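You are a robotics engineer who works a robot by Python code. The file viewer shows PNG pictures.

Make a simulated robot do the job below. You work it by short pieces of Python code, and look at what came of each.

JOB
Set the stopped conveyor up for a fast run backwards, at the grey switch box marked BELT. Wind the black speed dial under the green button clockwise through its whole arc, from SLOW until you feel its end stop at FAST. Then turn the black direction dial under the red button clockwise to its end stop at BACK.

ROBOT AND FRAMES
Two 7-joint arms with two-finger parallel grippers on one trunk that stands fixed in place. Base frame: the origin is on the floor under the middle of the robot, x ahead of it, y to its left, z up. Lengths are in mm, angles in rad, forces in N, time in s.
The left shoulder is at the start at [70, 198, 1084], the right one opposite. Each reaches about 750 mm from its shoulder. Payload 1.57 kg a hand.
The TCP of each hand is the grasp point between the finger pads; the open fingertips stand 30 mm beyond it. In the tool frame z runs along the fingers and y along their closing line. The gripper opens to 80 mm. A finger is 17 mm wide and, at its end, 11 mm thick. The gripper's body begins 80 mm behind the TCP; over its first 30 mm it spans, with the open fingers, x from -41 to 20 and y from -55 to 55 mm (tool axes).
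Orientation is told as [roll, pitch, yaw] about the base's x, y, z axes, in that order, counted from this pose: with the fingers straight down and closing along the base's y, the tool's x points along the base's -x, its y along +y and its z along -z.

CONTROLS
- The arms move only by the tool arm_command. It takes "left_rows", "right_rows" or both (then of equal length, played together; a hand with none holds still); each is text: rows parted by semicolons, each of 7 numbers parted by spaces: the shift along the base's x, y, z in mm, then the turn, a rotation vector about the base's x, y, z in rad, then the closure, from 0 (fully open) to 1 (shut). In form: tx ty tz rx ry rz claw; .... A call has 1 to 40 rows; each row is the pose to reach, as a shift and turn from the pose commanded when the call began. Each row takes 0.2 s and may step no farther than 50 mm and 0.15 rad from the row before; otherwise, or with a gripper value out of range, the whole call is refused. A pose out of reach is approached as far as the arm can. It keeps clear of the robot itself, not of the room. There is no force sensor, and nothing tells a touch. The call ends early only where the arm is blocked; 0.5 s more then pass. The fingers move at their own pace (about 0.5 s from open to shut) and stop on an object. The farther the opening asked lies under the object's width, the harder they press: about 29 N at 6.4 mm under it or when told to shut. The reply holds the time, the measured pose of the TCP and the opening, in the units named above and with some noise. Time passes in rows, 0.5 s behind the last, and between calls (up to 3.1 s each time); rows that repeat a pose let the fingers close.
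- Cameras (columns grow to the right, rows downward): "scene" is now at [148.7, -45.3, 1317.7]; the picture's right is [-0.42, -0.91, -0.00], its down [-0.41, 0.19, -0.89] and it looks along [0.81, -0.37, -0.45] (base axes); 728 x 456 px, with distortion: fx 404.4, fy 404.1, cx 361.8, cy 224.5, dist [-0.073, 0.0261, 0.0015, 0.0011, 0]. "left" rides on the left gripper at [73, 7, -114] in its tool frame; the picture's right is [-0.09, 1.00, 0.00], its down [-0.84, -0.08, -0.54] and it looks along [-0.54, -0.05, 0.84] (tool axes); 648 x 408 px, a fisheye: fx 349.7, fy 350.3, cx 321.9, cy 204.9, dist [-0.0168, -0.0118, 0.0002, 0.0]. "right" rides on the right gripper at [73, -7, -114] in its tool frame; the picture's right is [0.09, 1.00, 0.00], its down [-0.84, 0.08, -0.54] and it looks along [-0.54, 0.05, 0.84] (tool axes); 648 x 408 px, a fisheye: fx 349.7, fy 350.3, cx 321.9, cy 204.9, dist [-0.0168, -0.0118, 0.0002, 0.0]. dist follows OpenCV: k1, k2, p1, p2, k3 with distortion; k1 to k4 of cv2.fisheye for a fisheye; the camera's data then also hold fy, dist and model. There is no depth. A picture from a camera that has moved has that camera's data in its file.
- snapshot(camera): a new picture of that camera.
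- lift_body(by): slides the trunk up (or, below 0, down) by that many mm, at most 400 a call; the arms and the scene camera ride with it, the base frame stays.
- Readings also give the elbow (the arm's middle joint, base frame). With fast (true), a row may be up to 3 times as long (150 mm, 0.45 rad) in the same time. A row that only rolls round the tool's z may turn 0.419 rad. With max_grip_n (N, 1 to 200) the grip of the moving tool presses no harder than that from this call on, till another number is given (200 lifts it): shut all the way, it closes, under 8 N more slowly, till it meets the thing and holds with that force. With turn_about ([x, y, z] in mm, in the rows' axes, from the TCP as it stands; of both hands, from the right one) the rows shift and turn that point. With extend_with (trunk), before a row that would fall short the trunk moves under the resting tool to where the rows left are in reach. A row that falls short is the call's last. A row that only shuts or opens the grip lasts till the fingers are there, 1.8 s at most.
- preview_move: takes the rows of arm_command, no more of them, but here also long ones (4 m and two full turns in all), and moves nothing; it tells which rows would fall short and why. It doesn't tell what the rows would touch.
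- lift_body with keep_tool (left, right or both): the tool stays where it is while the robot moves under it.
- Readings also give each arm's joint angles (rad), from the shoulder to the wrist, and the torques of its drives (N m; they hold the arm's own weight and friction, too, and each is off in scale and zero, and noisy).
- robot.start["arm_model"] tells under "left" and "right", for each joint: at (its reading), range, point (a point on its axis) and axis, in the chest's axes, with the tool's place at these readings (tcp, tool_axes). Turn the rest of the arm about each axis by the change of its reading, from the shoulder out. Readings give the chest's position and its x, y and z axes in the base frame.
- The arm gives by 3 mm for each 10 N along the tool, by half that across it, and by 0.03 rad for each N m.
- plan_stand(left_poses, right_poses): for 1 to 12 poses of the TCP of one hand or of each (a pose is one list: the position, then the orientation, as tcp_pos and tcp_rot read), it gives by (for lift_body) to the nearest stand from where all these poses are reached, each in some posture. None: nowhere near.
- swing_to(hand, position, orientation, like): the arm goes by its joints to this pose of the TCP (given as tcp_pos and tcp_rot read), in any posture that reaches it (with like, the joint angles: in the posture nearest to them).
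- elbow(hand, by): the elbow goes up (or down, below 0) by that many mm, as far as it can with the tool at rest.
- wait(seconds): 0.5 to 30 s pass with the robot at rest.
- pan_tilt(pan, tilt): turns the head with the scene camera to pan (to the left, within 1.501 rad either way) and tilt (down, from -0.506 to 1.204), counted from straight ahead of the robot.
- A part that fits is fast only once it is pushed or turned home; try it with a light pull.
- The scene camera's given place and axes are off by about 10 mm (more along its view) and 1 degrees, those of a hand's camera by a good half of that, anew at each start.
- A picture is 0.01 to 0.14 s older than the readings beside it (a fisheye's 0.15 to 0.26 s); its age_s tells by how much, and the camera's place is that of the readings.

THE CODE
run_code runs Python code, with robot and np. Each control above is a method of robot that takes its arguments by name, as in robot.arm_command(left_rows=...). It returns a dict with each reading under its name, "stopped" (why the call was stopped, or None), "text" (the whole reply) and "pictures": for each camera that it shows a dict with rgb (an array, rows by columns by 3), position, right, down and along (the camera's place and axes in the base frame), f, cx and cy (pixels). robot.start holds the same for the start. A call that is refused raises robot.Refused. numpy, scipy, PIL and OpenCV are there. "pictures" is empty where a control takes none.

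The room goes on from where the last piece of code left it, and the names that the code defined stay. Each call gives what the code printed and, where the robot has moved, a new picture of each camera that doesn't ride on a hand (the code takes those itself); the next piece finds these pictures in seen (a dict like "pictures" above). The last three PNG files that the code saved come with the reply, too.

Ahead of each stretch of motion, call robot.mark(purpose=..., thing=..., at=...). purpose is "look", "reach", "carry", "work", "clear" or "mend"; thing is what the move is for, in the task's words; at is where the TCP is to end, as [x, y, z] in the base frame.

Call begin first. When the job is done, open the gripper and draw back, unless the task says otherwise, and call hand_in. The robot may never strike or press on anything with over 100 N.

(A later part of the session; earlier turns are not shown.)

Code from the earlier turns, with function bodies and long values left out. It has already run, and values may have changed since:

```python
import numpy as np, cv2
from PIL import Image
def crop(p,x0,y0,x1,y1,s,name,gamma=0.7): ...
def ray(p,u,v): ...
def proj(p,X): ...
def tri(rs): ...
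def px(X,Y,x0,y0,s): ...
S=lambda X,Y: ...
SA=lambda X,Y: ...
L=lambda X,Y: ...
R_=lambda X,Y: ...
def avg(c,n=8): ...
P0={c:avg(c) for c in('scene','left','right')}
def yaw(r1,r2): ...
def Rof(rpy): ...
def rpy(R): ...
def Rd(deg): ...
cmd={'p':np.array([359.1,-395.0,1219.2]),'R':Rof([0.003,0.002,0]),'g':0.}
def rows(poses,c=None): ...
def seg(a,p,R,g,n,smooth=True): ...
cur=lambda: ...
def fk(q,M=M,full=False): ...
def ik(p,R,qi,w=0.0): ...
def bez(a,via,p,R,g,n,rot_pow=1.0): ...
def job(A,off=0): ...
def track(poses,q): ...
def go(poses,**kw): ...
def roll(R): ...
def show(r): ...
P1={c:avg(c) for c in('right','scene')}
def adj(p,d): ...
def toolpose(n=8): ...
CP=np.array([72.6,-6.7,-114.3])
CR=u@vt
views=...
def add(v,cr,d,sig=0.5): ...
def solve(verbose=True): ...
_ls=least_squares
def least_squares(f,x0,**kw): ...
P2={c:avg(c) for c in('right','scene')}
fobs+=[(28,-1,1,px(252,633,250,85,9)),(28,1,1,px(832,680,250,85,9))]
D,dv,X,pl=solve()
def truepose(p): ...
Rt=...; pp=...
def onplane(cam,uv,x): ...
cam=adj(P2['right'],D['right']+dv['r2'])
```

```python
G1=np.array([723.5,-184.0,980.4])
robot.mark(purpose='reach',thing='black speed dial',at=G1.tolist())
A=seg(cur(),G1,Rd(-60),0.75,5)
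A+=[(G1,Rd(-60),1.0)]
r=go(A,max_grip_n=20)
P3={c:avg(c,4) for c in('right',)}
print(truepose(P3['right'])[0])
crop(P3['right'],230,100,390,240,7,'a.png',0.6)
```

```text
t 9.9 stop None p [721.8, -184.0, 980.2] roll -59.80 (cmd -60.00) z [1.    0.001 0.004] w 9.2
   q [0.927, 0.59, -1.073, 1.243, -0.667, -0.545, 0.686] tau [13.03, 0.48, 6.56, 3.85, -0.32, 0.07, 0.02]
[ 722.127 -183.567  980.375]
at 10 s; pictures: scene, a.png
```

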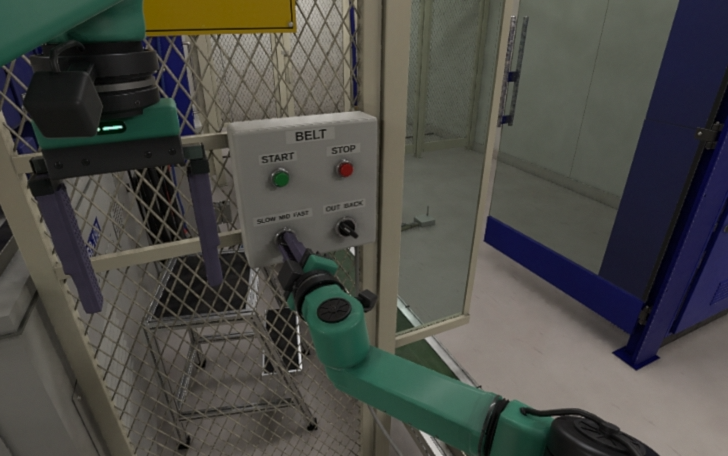

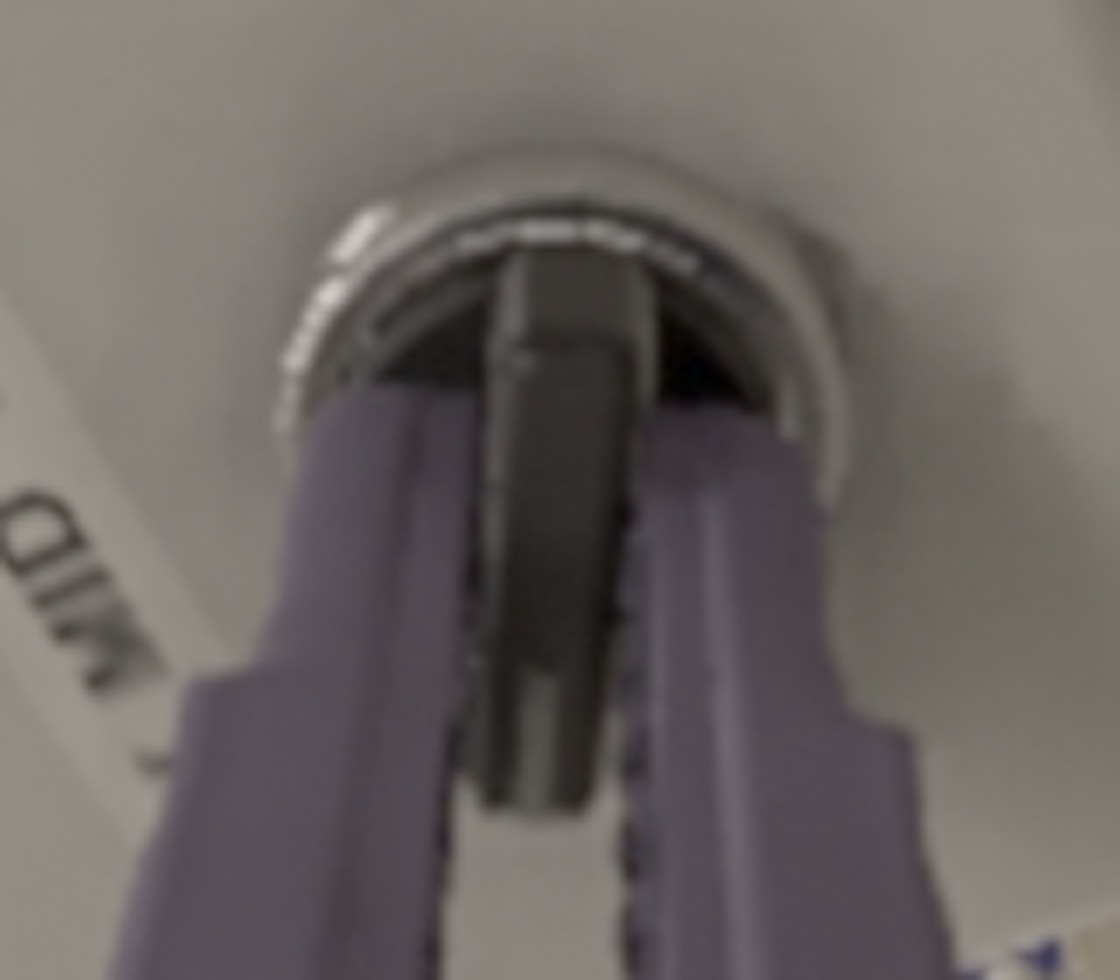

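```python
robot.mark(purpose='work',thing='black speed dial',at=G1.tolist())
r=go(seg(cur(),G1,Rd(35),1.0,14))
p=avg('right',4); print(truepose(p)[0],roll(truepose(p)[1]))
crop(p,230,100,390,240,7,'a.png',0.6); crop(p,0,0,800,500,2,'right.png')
```

```text
t 13.0 stop None p [722.6, -186.4, 981.3] roll 35.05 (cmd 35.00) z [ 1.    -0.006  0.004] w 9.2
   q [0.648, 0.229, -0.463, 1.244, -0.665, -0.398, 1.696] tau [10.72, -2.1, -0.53, 7.09, -0.14, 1.32, 0.02]
[ 720.772 -186.124  980.896] 35.10755578093661
at 13 s; pictures: scene, a.png, right.png
```

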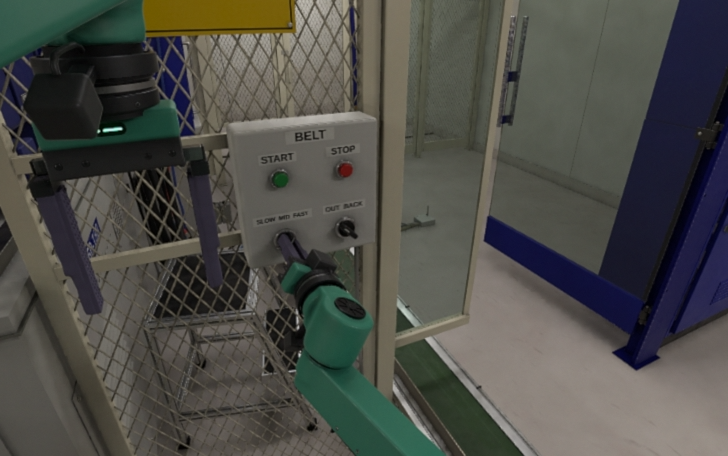

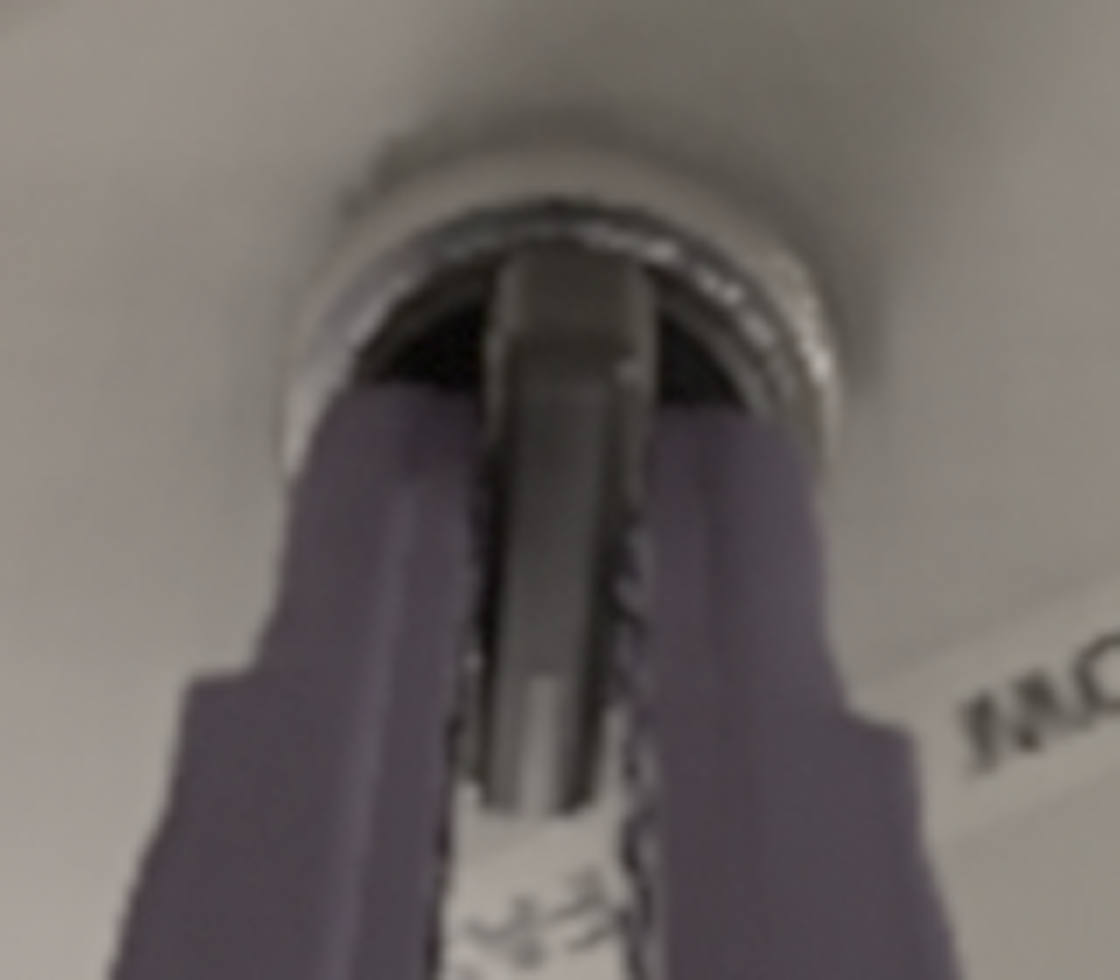

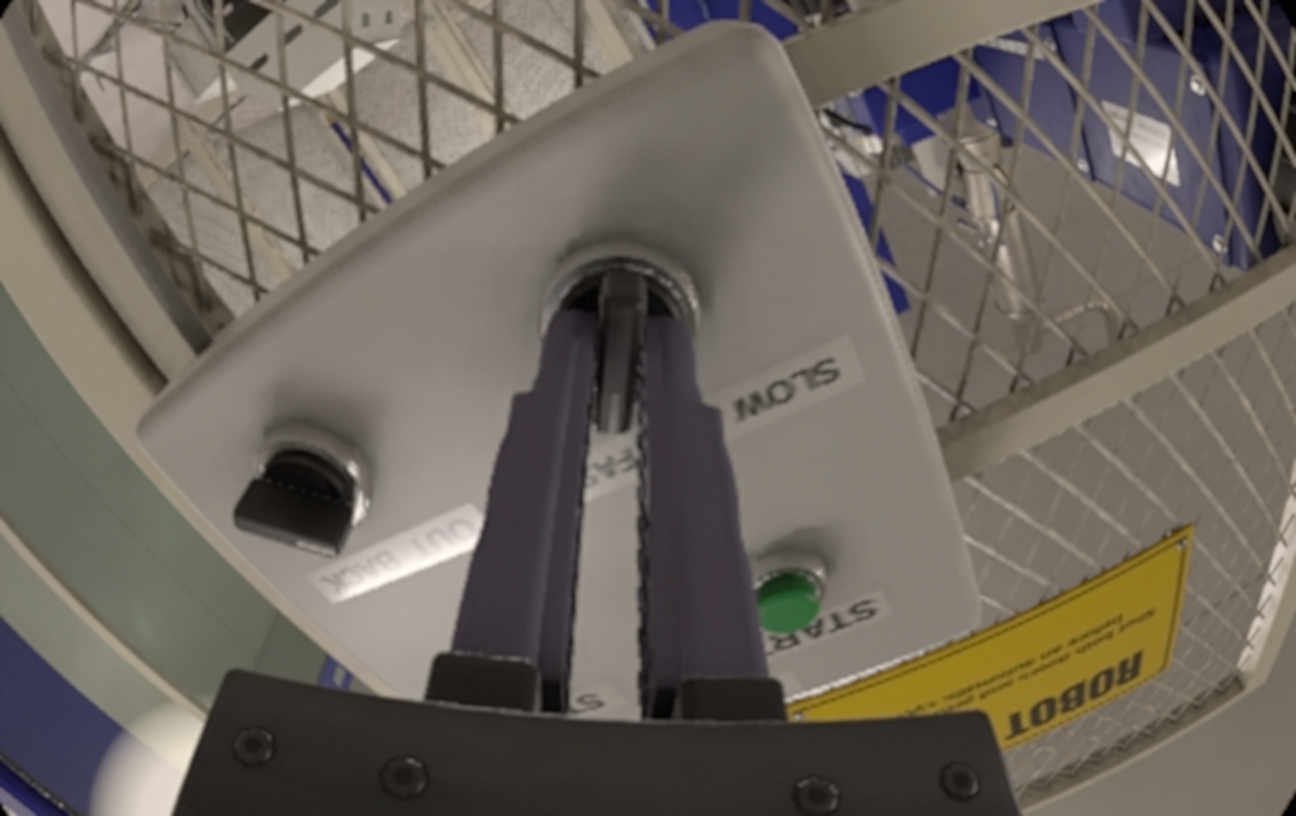

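```python
G1b=np.array([723.0,-186.6,980.4])
r=go(seg(cur(),G1b,Rd(56),1.0,4))
def feel(G,angles,lim=0.15):
    for a in angles:
        r=go([(G,Rd(a),1.0)])
        if abs(r['right_joint torques'][6])>lim or r['right_gripper_width']>10.0 or r['stopped']: break
    return r
if abs(r['right_joint torques'][6])<0.15: r=feel(G1b,[60,63])
p=avg('right',4); print(truepose(p)[0],roll(truepose(p)[1]))
crop(p,230,100,390,240,7,'a.png',0.6); crop(p,0,0,800,500,2,'right.png')
```

```text
t 14.0 stop None p [722.6, -186.9, 980.8] roll 56.19 (cmd 56.00) z [ 1.    -0.006  0.004] w 9.2
   q [0.614, 0.11, -0.321, 1.257, -0.613, -0.368, 1.834] tau [10.06, -1.83, 0.4, 6.99, -0.7, 0.75, 0.06]
t 14.6 stop None p [722.1, -186.7, 980.9] roll 59.98 (cmd 60.00) z [ 1.    -0.007  0.   ] w 9.2
   q [0.609, 0.091, -0.302, 1.264, -0.593, -0.37, 1.855] tau [10.25, -1.94, -0.01, 6.53, -0.42, 0.33, 0.08]
t 15.3 stop None p [722.1, -186.5, 980.8] roll 62.33 (cmd 63.00) z [ 1.    -0.007  0.001] w 9.9
   q [0.609, 0.073, -0.284, 1.26, -0.586, -0.365, 1.868] tau [12.23, -1.26, 0.03, 8.26, -0.17, 0.7, 0.55]
[ 721.845 -185.718  979.69 ] 62.34457383932762
at 15 s; pictures: scene, a.png, right.png
```

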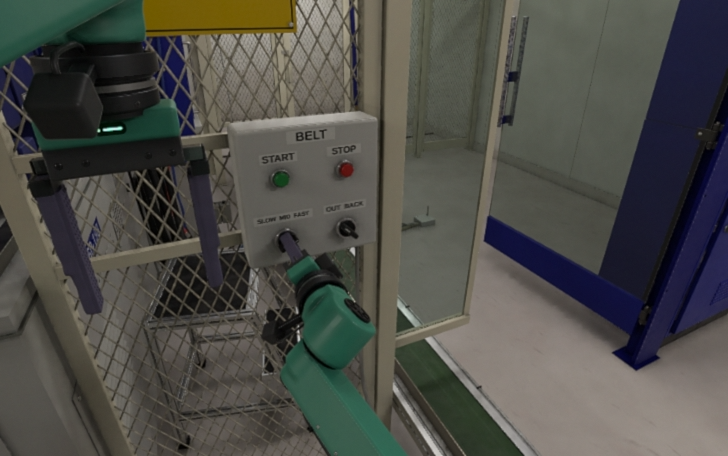

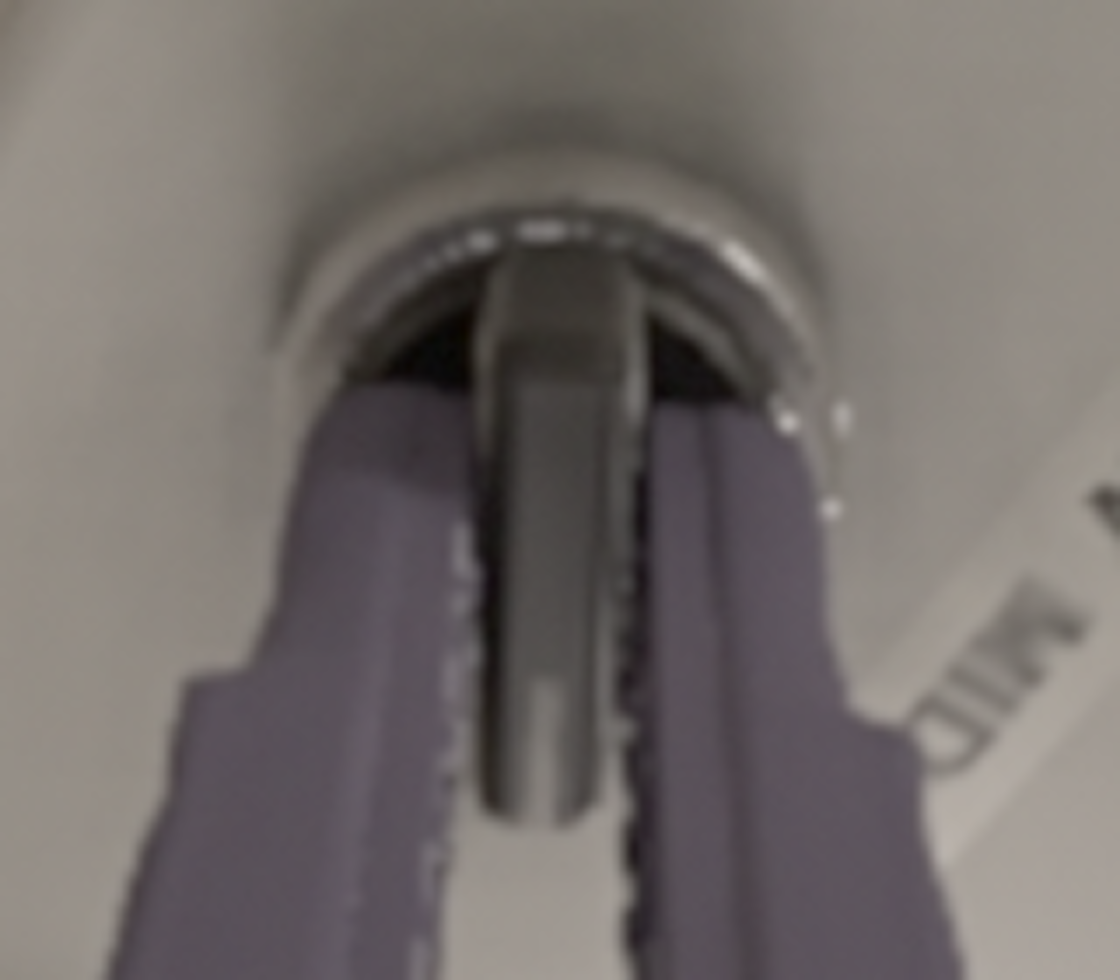

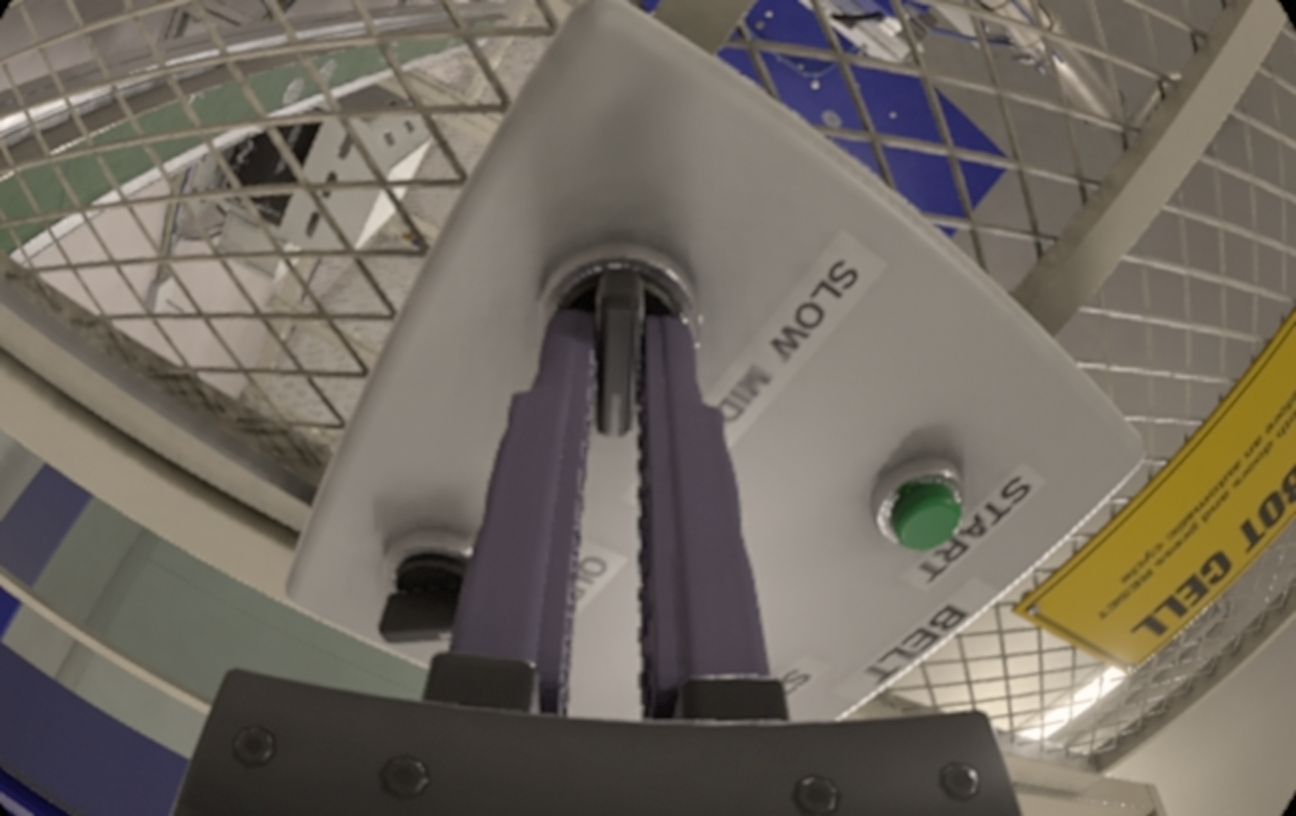

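```python
def trap(n,k=3):
    v=np.array([min(i+1,n-i,k) for i in range(n)],float); return np.cumsum(v)/v.sum()
G2p=np.array([690,-296.5,979.7])
A=[(G1b,Rd(63),0.65)]+[(np.array([x,G1b[1],G1b[2]]),Rd(63),0.65) for x in(718,707,695)]
B=[]
for u in trap(16):
    y=G1b[1]+(G2p[1]-G1b[1])*u; z=G1b[2]+(G2p[2]-G1b[2])*u
    x=690-12*np.sin(np.pi*u)**0.7 if u<1 else 690
    B.append((np.array([x,y,z]),Rd(63-108*u),0.65))
print(robot.preview_move(right_rows=rows(A+B+[(G2p+[34,0,0],Rd(-45),1),(G2p+[34,0,0],Rd(50),1)]))['text'])
robot.mark(purpose='clear',thing='black speed dial',at=A[-1][0].tolist())
r=go(A)
Pc=avg('right',4); crop(Pc,230,80,390,220,7,'a.png',0.6)
assert r['right_gripper_width']>24 and not r['stopped']
robot.mark(purpose='reach',thing='black direction dial',at=G2p.tolist())
r=go(B)
P4={c:avg(c) for c in('right','scene')}
crop(P4['right'],0,0,800,500,2,'right.png')
crop(P4['right'],250,85,370,205,9,'b.png',0.6)
print(truepose(P4['right']))
```

```text
every row is in reach
t 16.7 stop None p [694.3, -185.1, 980.8] roll 63.13 (cmd 63.00) z [ 1.    -0.005 -0.004] w 27.8
   q [0.508, 0.136, -0.33, 1.445, -0.543, -0.452, 1.878] tau [10.64, -0.17, 1.67, 8.48, -0.7, 0.73, -0.01]
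t 20.4 stop None p [688.8, -296.7, 981.1] roll -44.91 (cmd -45.00) z [1.    0.001 0.005] w 27.8
   q [0.686, 0.848, -0.784, 1.37, -0.756, -0.319, 1.014] tau [10.66, 3.86, 7.13, 4.82, -0.25, -0.26, 0.09]
(array([ 687.865, -296.453,  979.702]), array([[ 0.004,  0.003,  1.   ],
       [-0.706,  0.708,  0.   ],
       [-0.708, -0.706,  0.005]]))
at 20 s; pictures: scene, a.png, right.png, b.png
```

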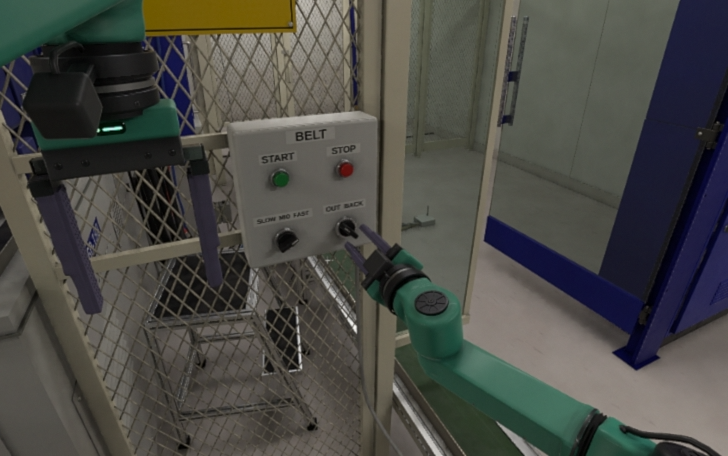

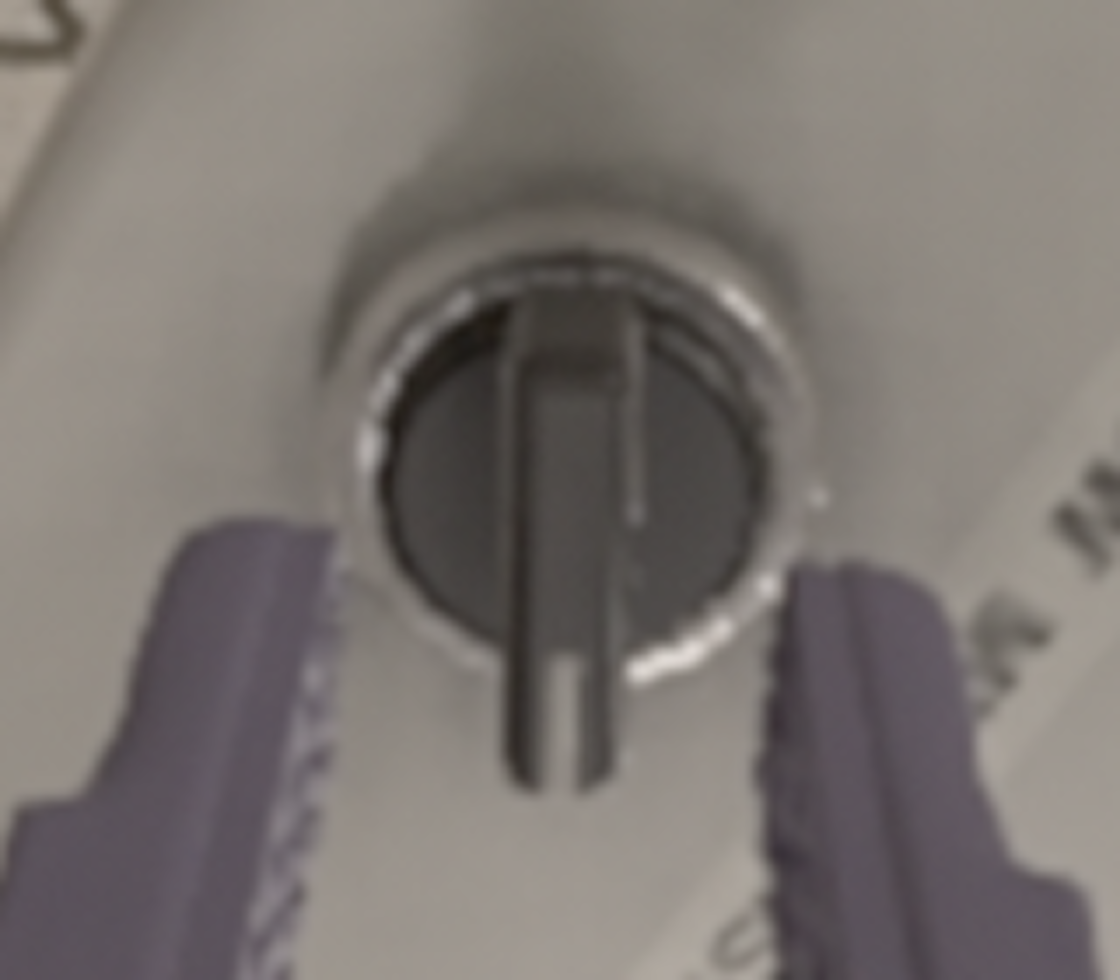

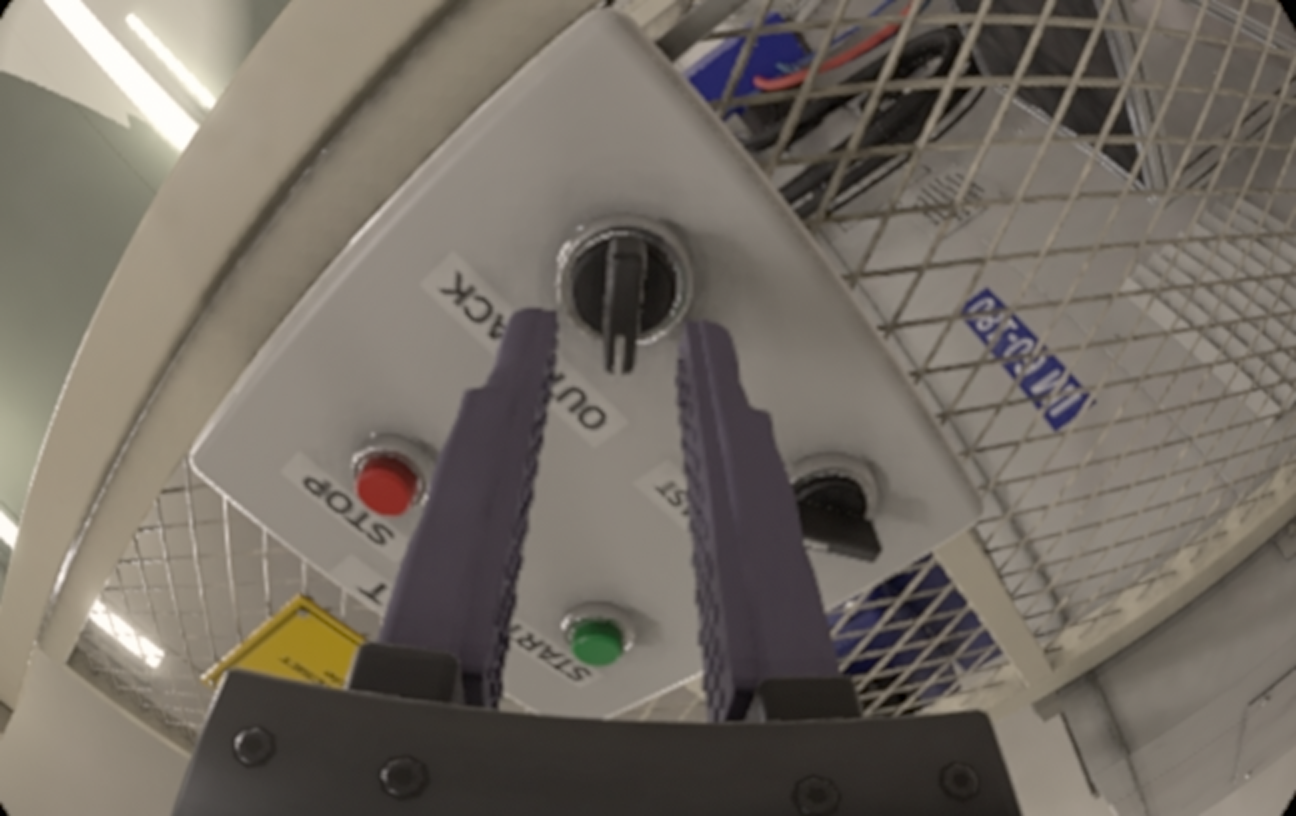

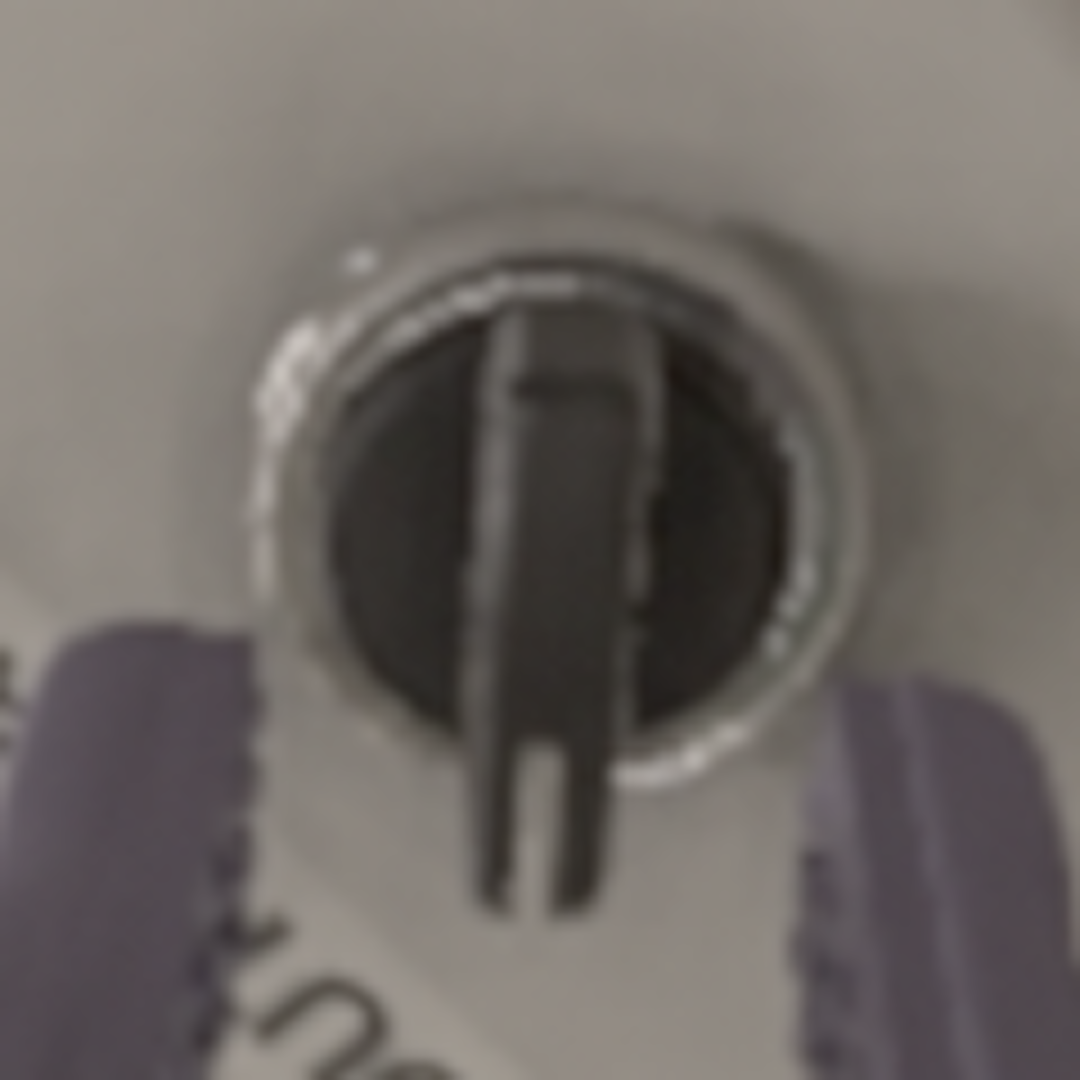

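```python
views['r4']=(P4['right'],'right'); views['rc']=(Pc,'right'); views['r5']=(p,'right')
add('r4',(250,85,9),{'d_hub':(559,543),'d_mark':(536,828)})
add('r4',(0,0,2),{'dBR':(453,253),'dTR':(421,284),'dBL':(627,423),'dTL':(596,447),'spBR':(664,462),'spTR':(636,486),'soBR':(301,453),'green':(596,646),'red':(386,490)},0.7)
add('rc',(230,80,7),{'sp_hub':(574,481)})
add('r5',(0,0,2),{'spBL':(844,230),'spTL':(884,266),'stBL':(1024,465),'stTL':(1045,486),'green':(927,521)},0.7)
D,dv,X,pl=solve()
for n,pv,k in(('r2',P2['right'],'sp_hub'),('rc',Pc,'sp_hub'),('r5',p,'sp_hub'),('r4',P4['right'],'d_hub')):
    pp,Rt=truepose(adj(pv,dv[n])); print(n,pp,Rt.T@(X[k]-pp))
```

```text
rms 0.6568355823796229 plane [762.806   0.003   0.001] [0.584 0.004 0.002] finger [7.442 0.905]
right [ 4.28  -1.323 -3.258  0.001  0.012  0.007] [0.334 0.481 0.662 0.002 0.002 0.002]
left [ 3.636 -0.016 -3.502 -0.001  0.005 -0.002] [3.051 3.152 3.432 0.007 0.007 0.008]
scene [ 0.168  1.07  16.077  0.002  0.004 -0.002] [4.49  4.86  2.497 0.007 0.007 0.004]
d_hub [ 754.  -294.9  980.2] [0.8 0.4 0.3]
d_mark [ 734.2 -288.2  987.2] [0.8 0.4 0.4]
d_tail [ 734.  -304.7  970.2] [2.  0.8 1.5]
green [ 751.1 -185.1 1090.2] [0.6 0.3 0.5]
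red [ 750.6 -294.8 1090.7] [0.7 0.4 0.5]
sp_hub [ 754.3 -185.2  980.1] [0.7 0.3 0.3]
sp_mark [ 734.6 -176.5  985.3] [0.7 0.4 0.3]
sp_tail [ 735.9 -197.4  972.7] [1.5 0.6 1.1]
  big ('r4', 'spTR') [-2.165 -1.754]
  big ('r5', 'spBL') [-0.621  2.034]
  big ('r5', 'stTL') [ 0.477 -2.512]
fing [ 0.3 -0.1 -0.9 -1.5 -1.2  0.3 -0.5 -0.7  0.7  0.3 -0.7  2.4  0.5 -0.1
 -0.4  1.3 -0.4  0.2 -0.6 -0. ]
r2 [ 688.412 -183.794  981.262] [ 1.849  0.318 65.866]
rc [ 693.64  -184.449  978.531] [-1.101  1.418 60.638]
r5 [ 721.707 -185.717  980.204] [ 0.681  0.201 32.569]
r4 [ 687.893 -296.87   979.726] [-1.493  1.322 66.09 ]
at 20 s; pictures: none, as the robot has not moved
```

```python
G2=np.array([721.8,-295.0,979.9])
robot.mark(purpose='reach',thing='black direction dial',at=G2.tolist())
A=seg(cur(),G2,Rd(-45),0.75,5)+[(G2,Rd(-45),1.0)]
r=go(A,max_grip_n=20)
p6=avg('right',4); print(truepose(p6)[0])
crop(p6,230,100,390,240,7,'a.png',0.6)
```

```text
t 22.9 stop None p [720.6, -296.9, 979.1] roll -45.08 (cmd -45.00) z [ 1.    -0.001 -0.001] w 9.3
   q [0.777, 0.714, -0.766, 1.166, -0.806, -0.232, 0.993] tau [13.04, 2.22, 5.86, 6.2, -0.15, 0.09, -0.03]
[ 721.924 -296.449  978.854]
at 23 s; pictures: scene, a.png
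```

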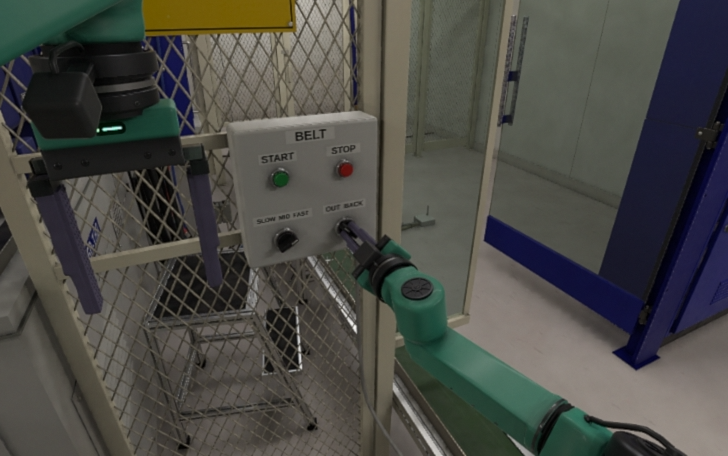

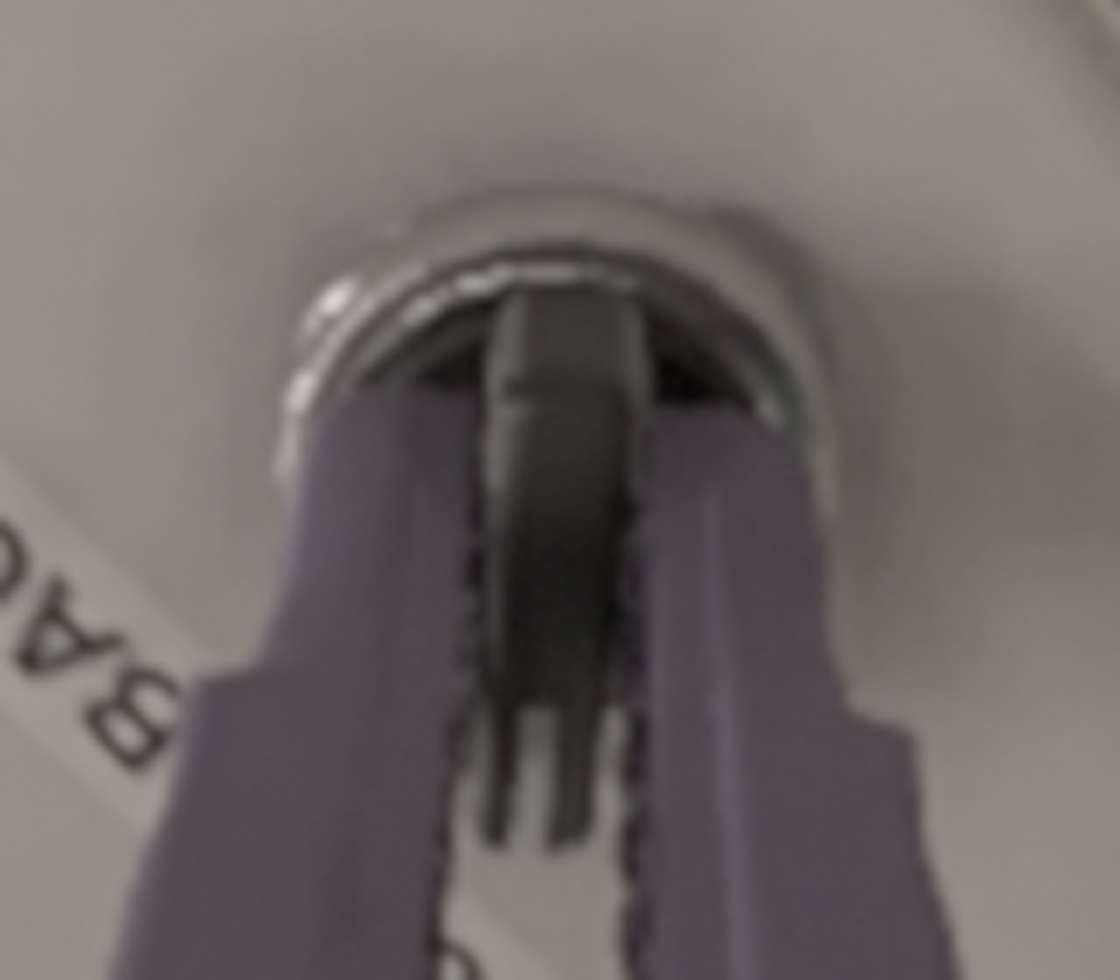

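```python
def at(a): return (np.array([721.6,-295.2+1.6*np.sin(np.radians(a)),980.2-1.6*np.cos(np.radians(a))]),Rd(a),1.0)
robot.mark(purpose='work',thing='black direction dial',at=at(45)[0].round(1).tolist())
A=[at(-45+85*(1-np.cos(np.pi*i/13))/2) for i in range(1,14)]
print(robot.preview_move(right_rows=rows(A+[at(48)]))['text'])
r=go(A)
for a in(44.5,47.2):
    if abs(r['right_joint torques'][6])>0.2 or r['right_gripper_width']>9.8 or r['stopped']: break
    r=go([at(a)])
p7=avg('right',4); print(truepose(p7)[0],roll(truepose(p7)[1]))
crop(p7,230,100,390,240,7,'a.png',0.6); crop(p7,0,0,800,500,2,'right.png')
```

```text
every row is in reach
t 25.7 stop None p [721.6, -294.3, 978.4] roll 39.87 (cmd 40.00) z [ 1.    -0.002 -0.001] w 9.3
   q [0.625, 0.449, -0.391, 1.26, -0.307, -0.257, 1.573] tau [11.28, 1.52, 2.94, 7.94, -0.61, 1.0, 0.06]
t 26.4 stop None p [721.6, -294.3, 978.5] roll 44.56 (cmd 44.50) z [ 1.    -0.001 -0.002] w 9.3
   q [0.621, 0.435, -0.374, 1.271, -0.271, -0.265, 1.599] tau [11.86, 1.49, 2.98, 9.01, -0.67, 1.19, 0.12]
t 26.8 stop None p [721.6, -294.2, 978.5] roll 46.05 (cmd 47.20) z [ 1.     0.002 -0.002] w 9.3
   q [0.621, 0.431, -0.37, 1.272, -0.257, -0.265, 1.607] tau [10.99, 0.6, 2.63, 8.54, -0.24, 1.42, 0.68]
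[ 719.632 -293.839  977.718] 46.128020155869514
at 27 s; pictures: scene, a.png, right.png
```

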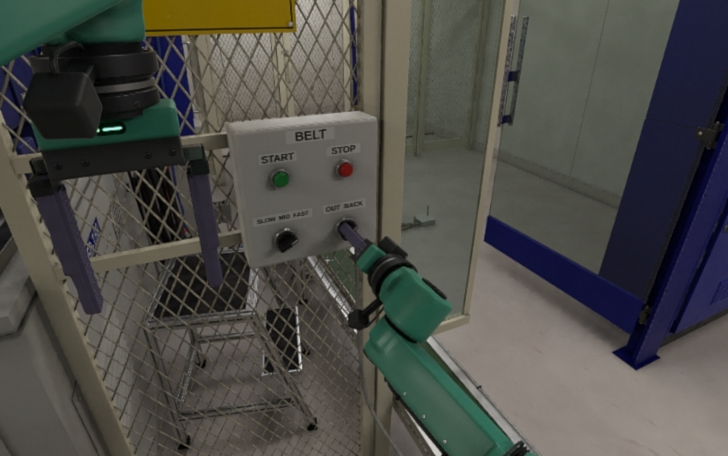

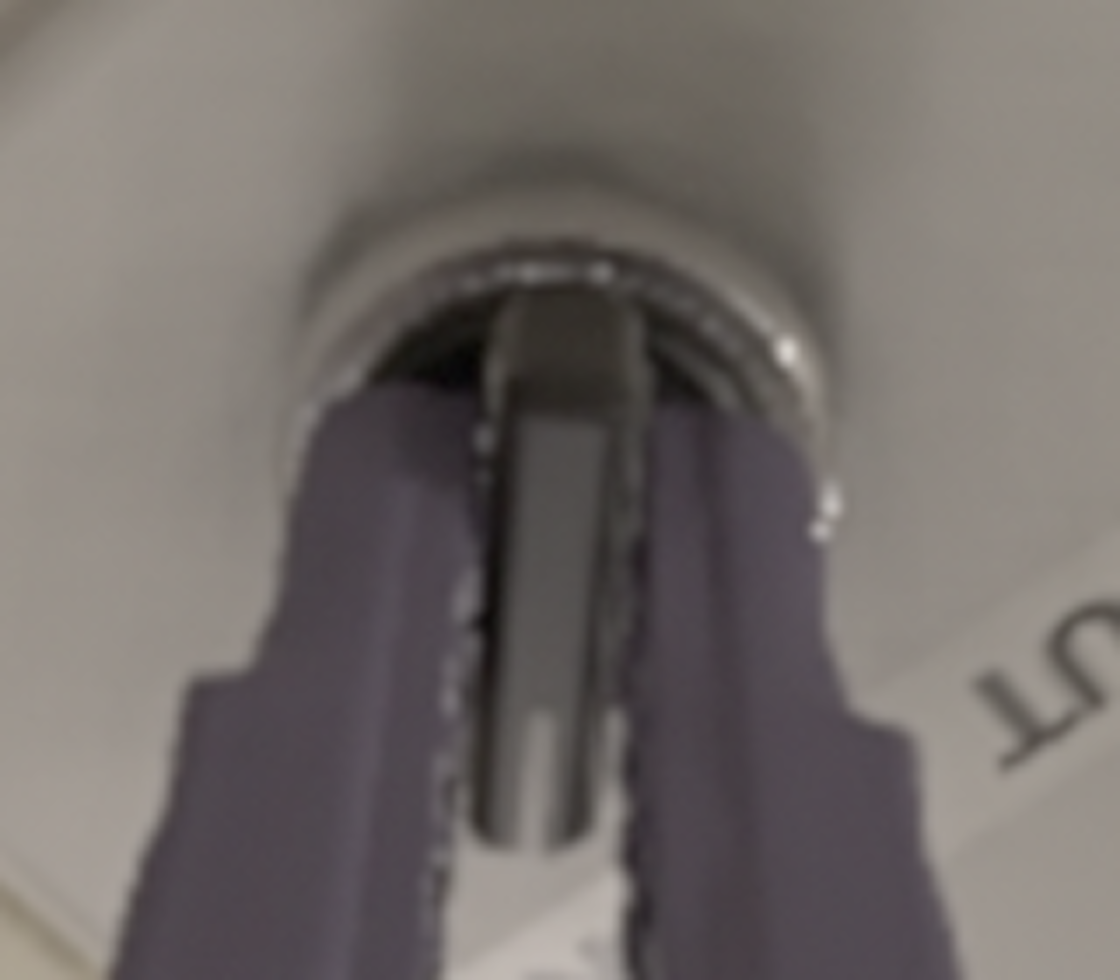

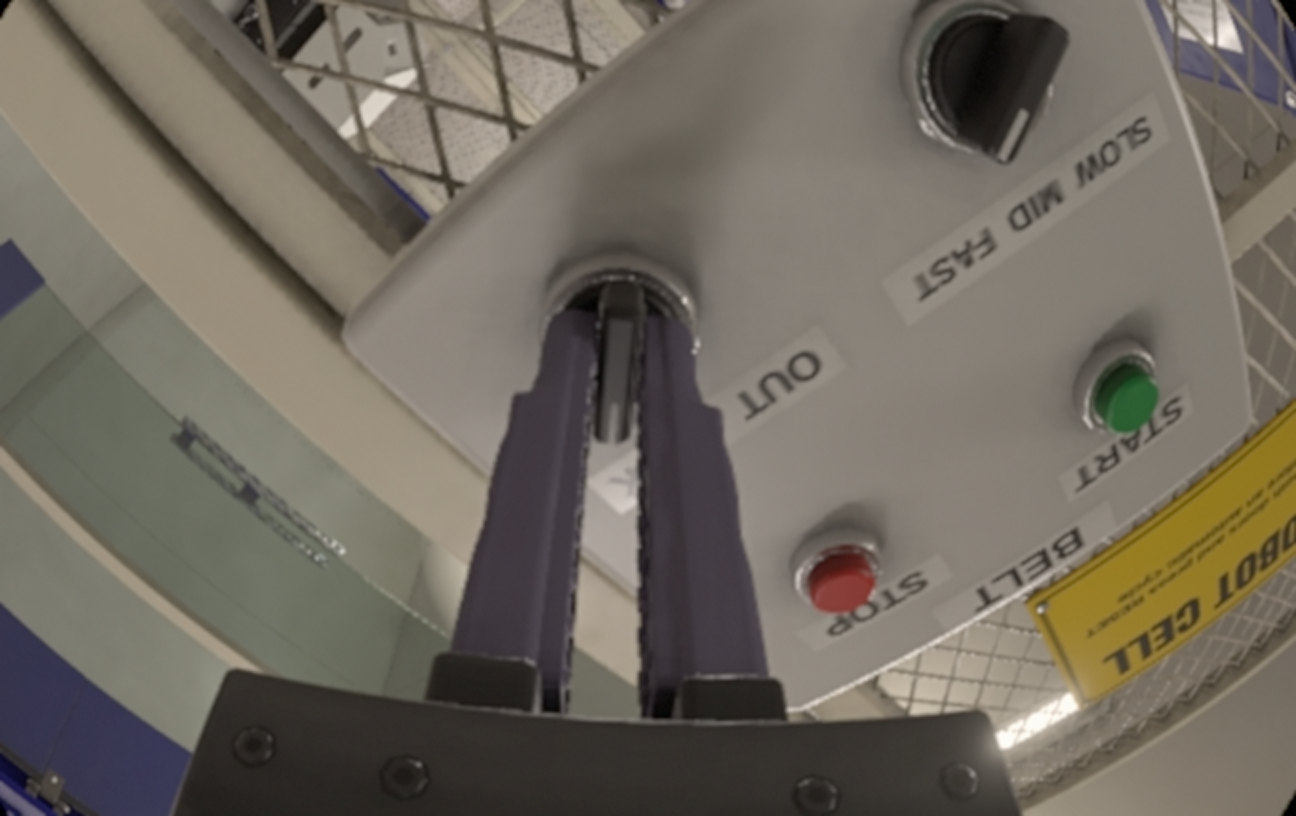

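```python
E=cmd['p']+[-125,0,0]
A=[(cmd['p'].copy(),cmd['R'],0.65)]
A+=seg(A[0],E,cmd['R'],0.0,8)
print(robot.preview_move(right_rows=rows(A))['text'])
robot.mark(purpose='clear',thing='black direction dial',at=E.round(1).tolist())
r=go(A)
P8={c:avg(c) for c in('right','scene','left')}
crop(P8['right'],0,0,800,500,2,'right.png')
crop(P8['scene'],220,105,385,275,7,'b.png')
# the face seen square-on, rectified in the plane of the bars' tops
cam=adj(P8['right'],D['right'])
ys=np.arange(-140,-340,-1/6); zs=np.arange(1030,940,-1/6)
Y,Z=np.meshgrid(ys,zs); uv=proj(cam,np.c_[np.full(Y.size,734.4),Y.ravel(),Z.ravel()]).reshape(*Y.shape,2).astype(np.float32)
im=cv2.remap((255*(cam['rgb']/255)**0.7).astype(np.uint8),uv[...,0],uv[...,1],cv2.INTER_CUBIC)
for y0,a in((-185.2,60),(-294.9,45)):
    for d in(-32,26):
        pts=[(int((-140-(y0-k*np.sin(np.radians(a))))*6),int((1030-(980.1+k*np.cos(np.radians(a))))*6)) for k in(d,d+6)]
        cv2.line(im,*pts,(255,0,0),2)
Image.fromarray(im).save('a.png')
```

```text
every row is in reach
t 29.3 stop None p [597.6, -294.0, 979.0] roll 47.09 (cmd 47.20) z [ 1.    -0.005 -0.008] w 78.5
   q [0.089, 0.632, -0.185, 1.93, -0.305, -0.457, 1.742] tau [7.84, 2.98, 4.99, 6.57, -0.83, 0.81, 0.04]
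at 29 s; pictures: scene, right.png, b.png, a.png
```

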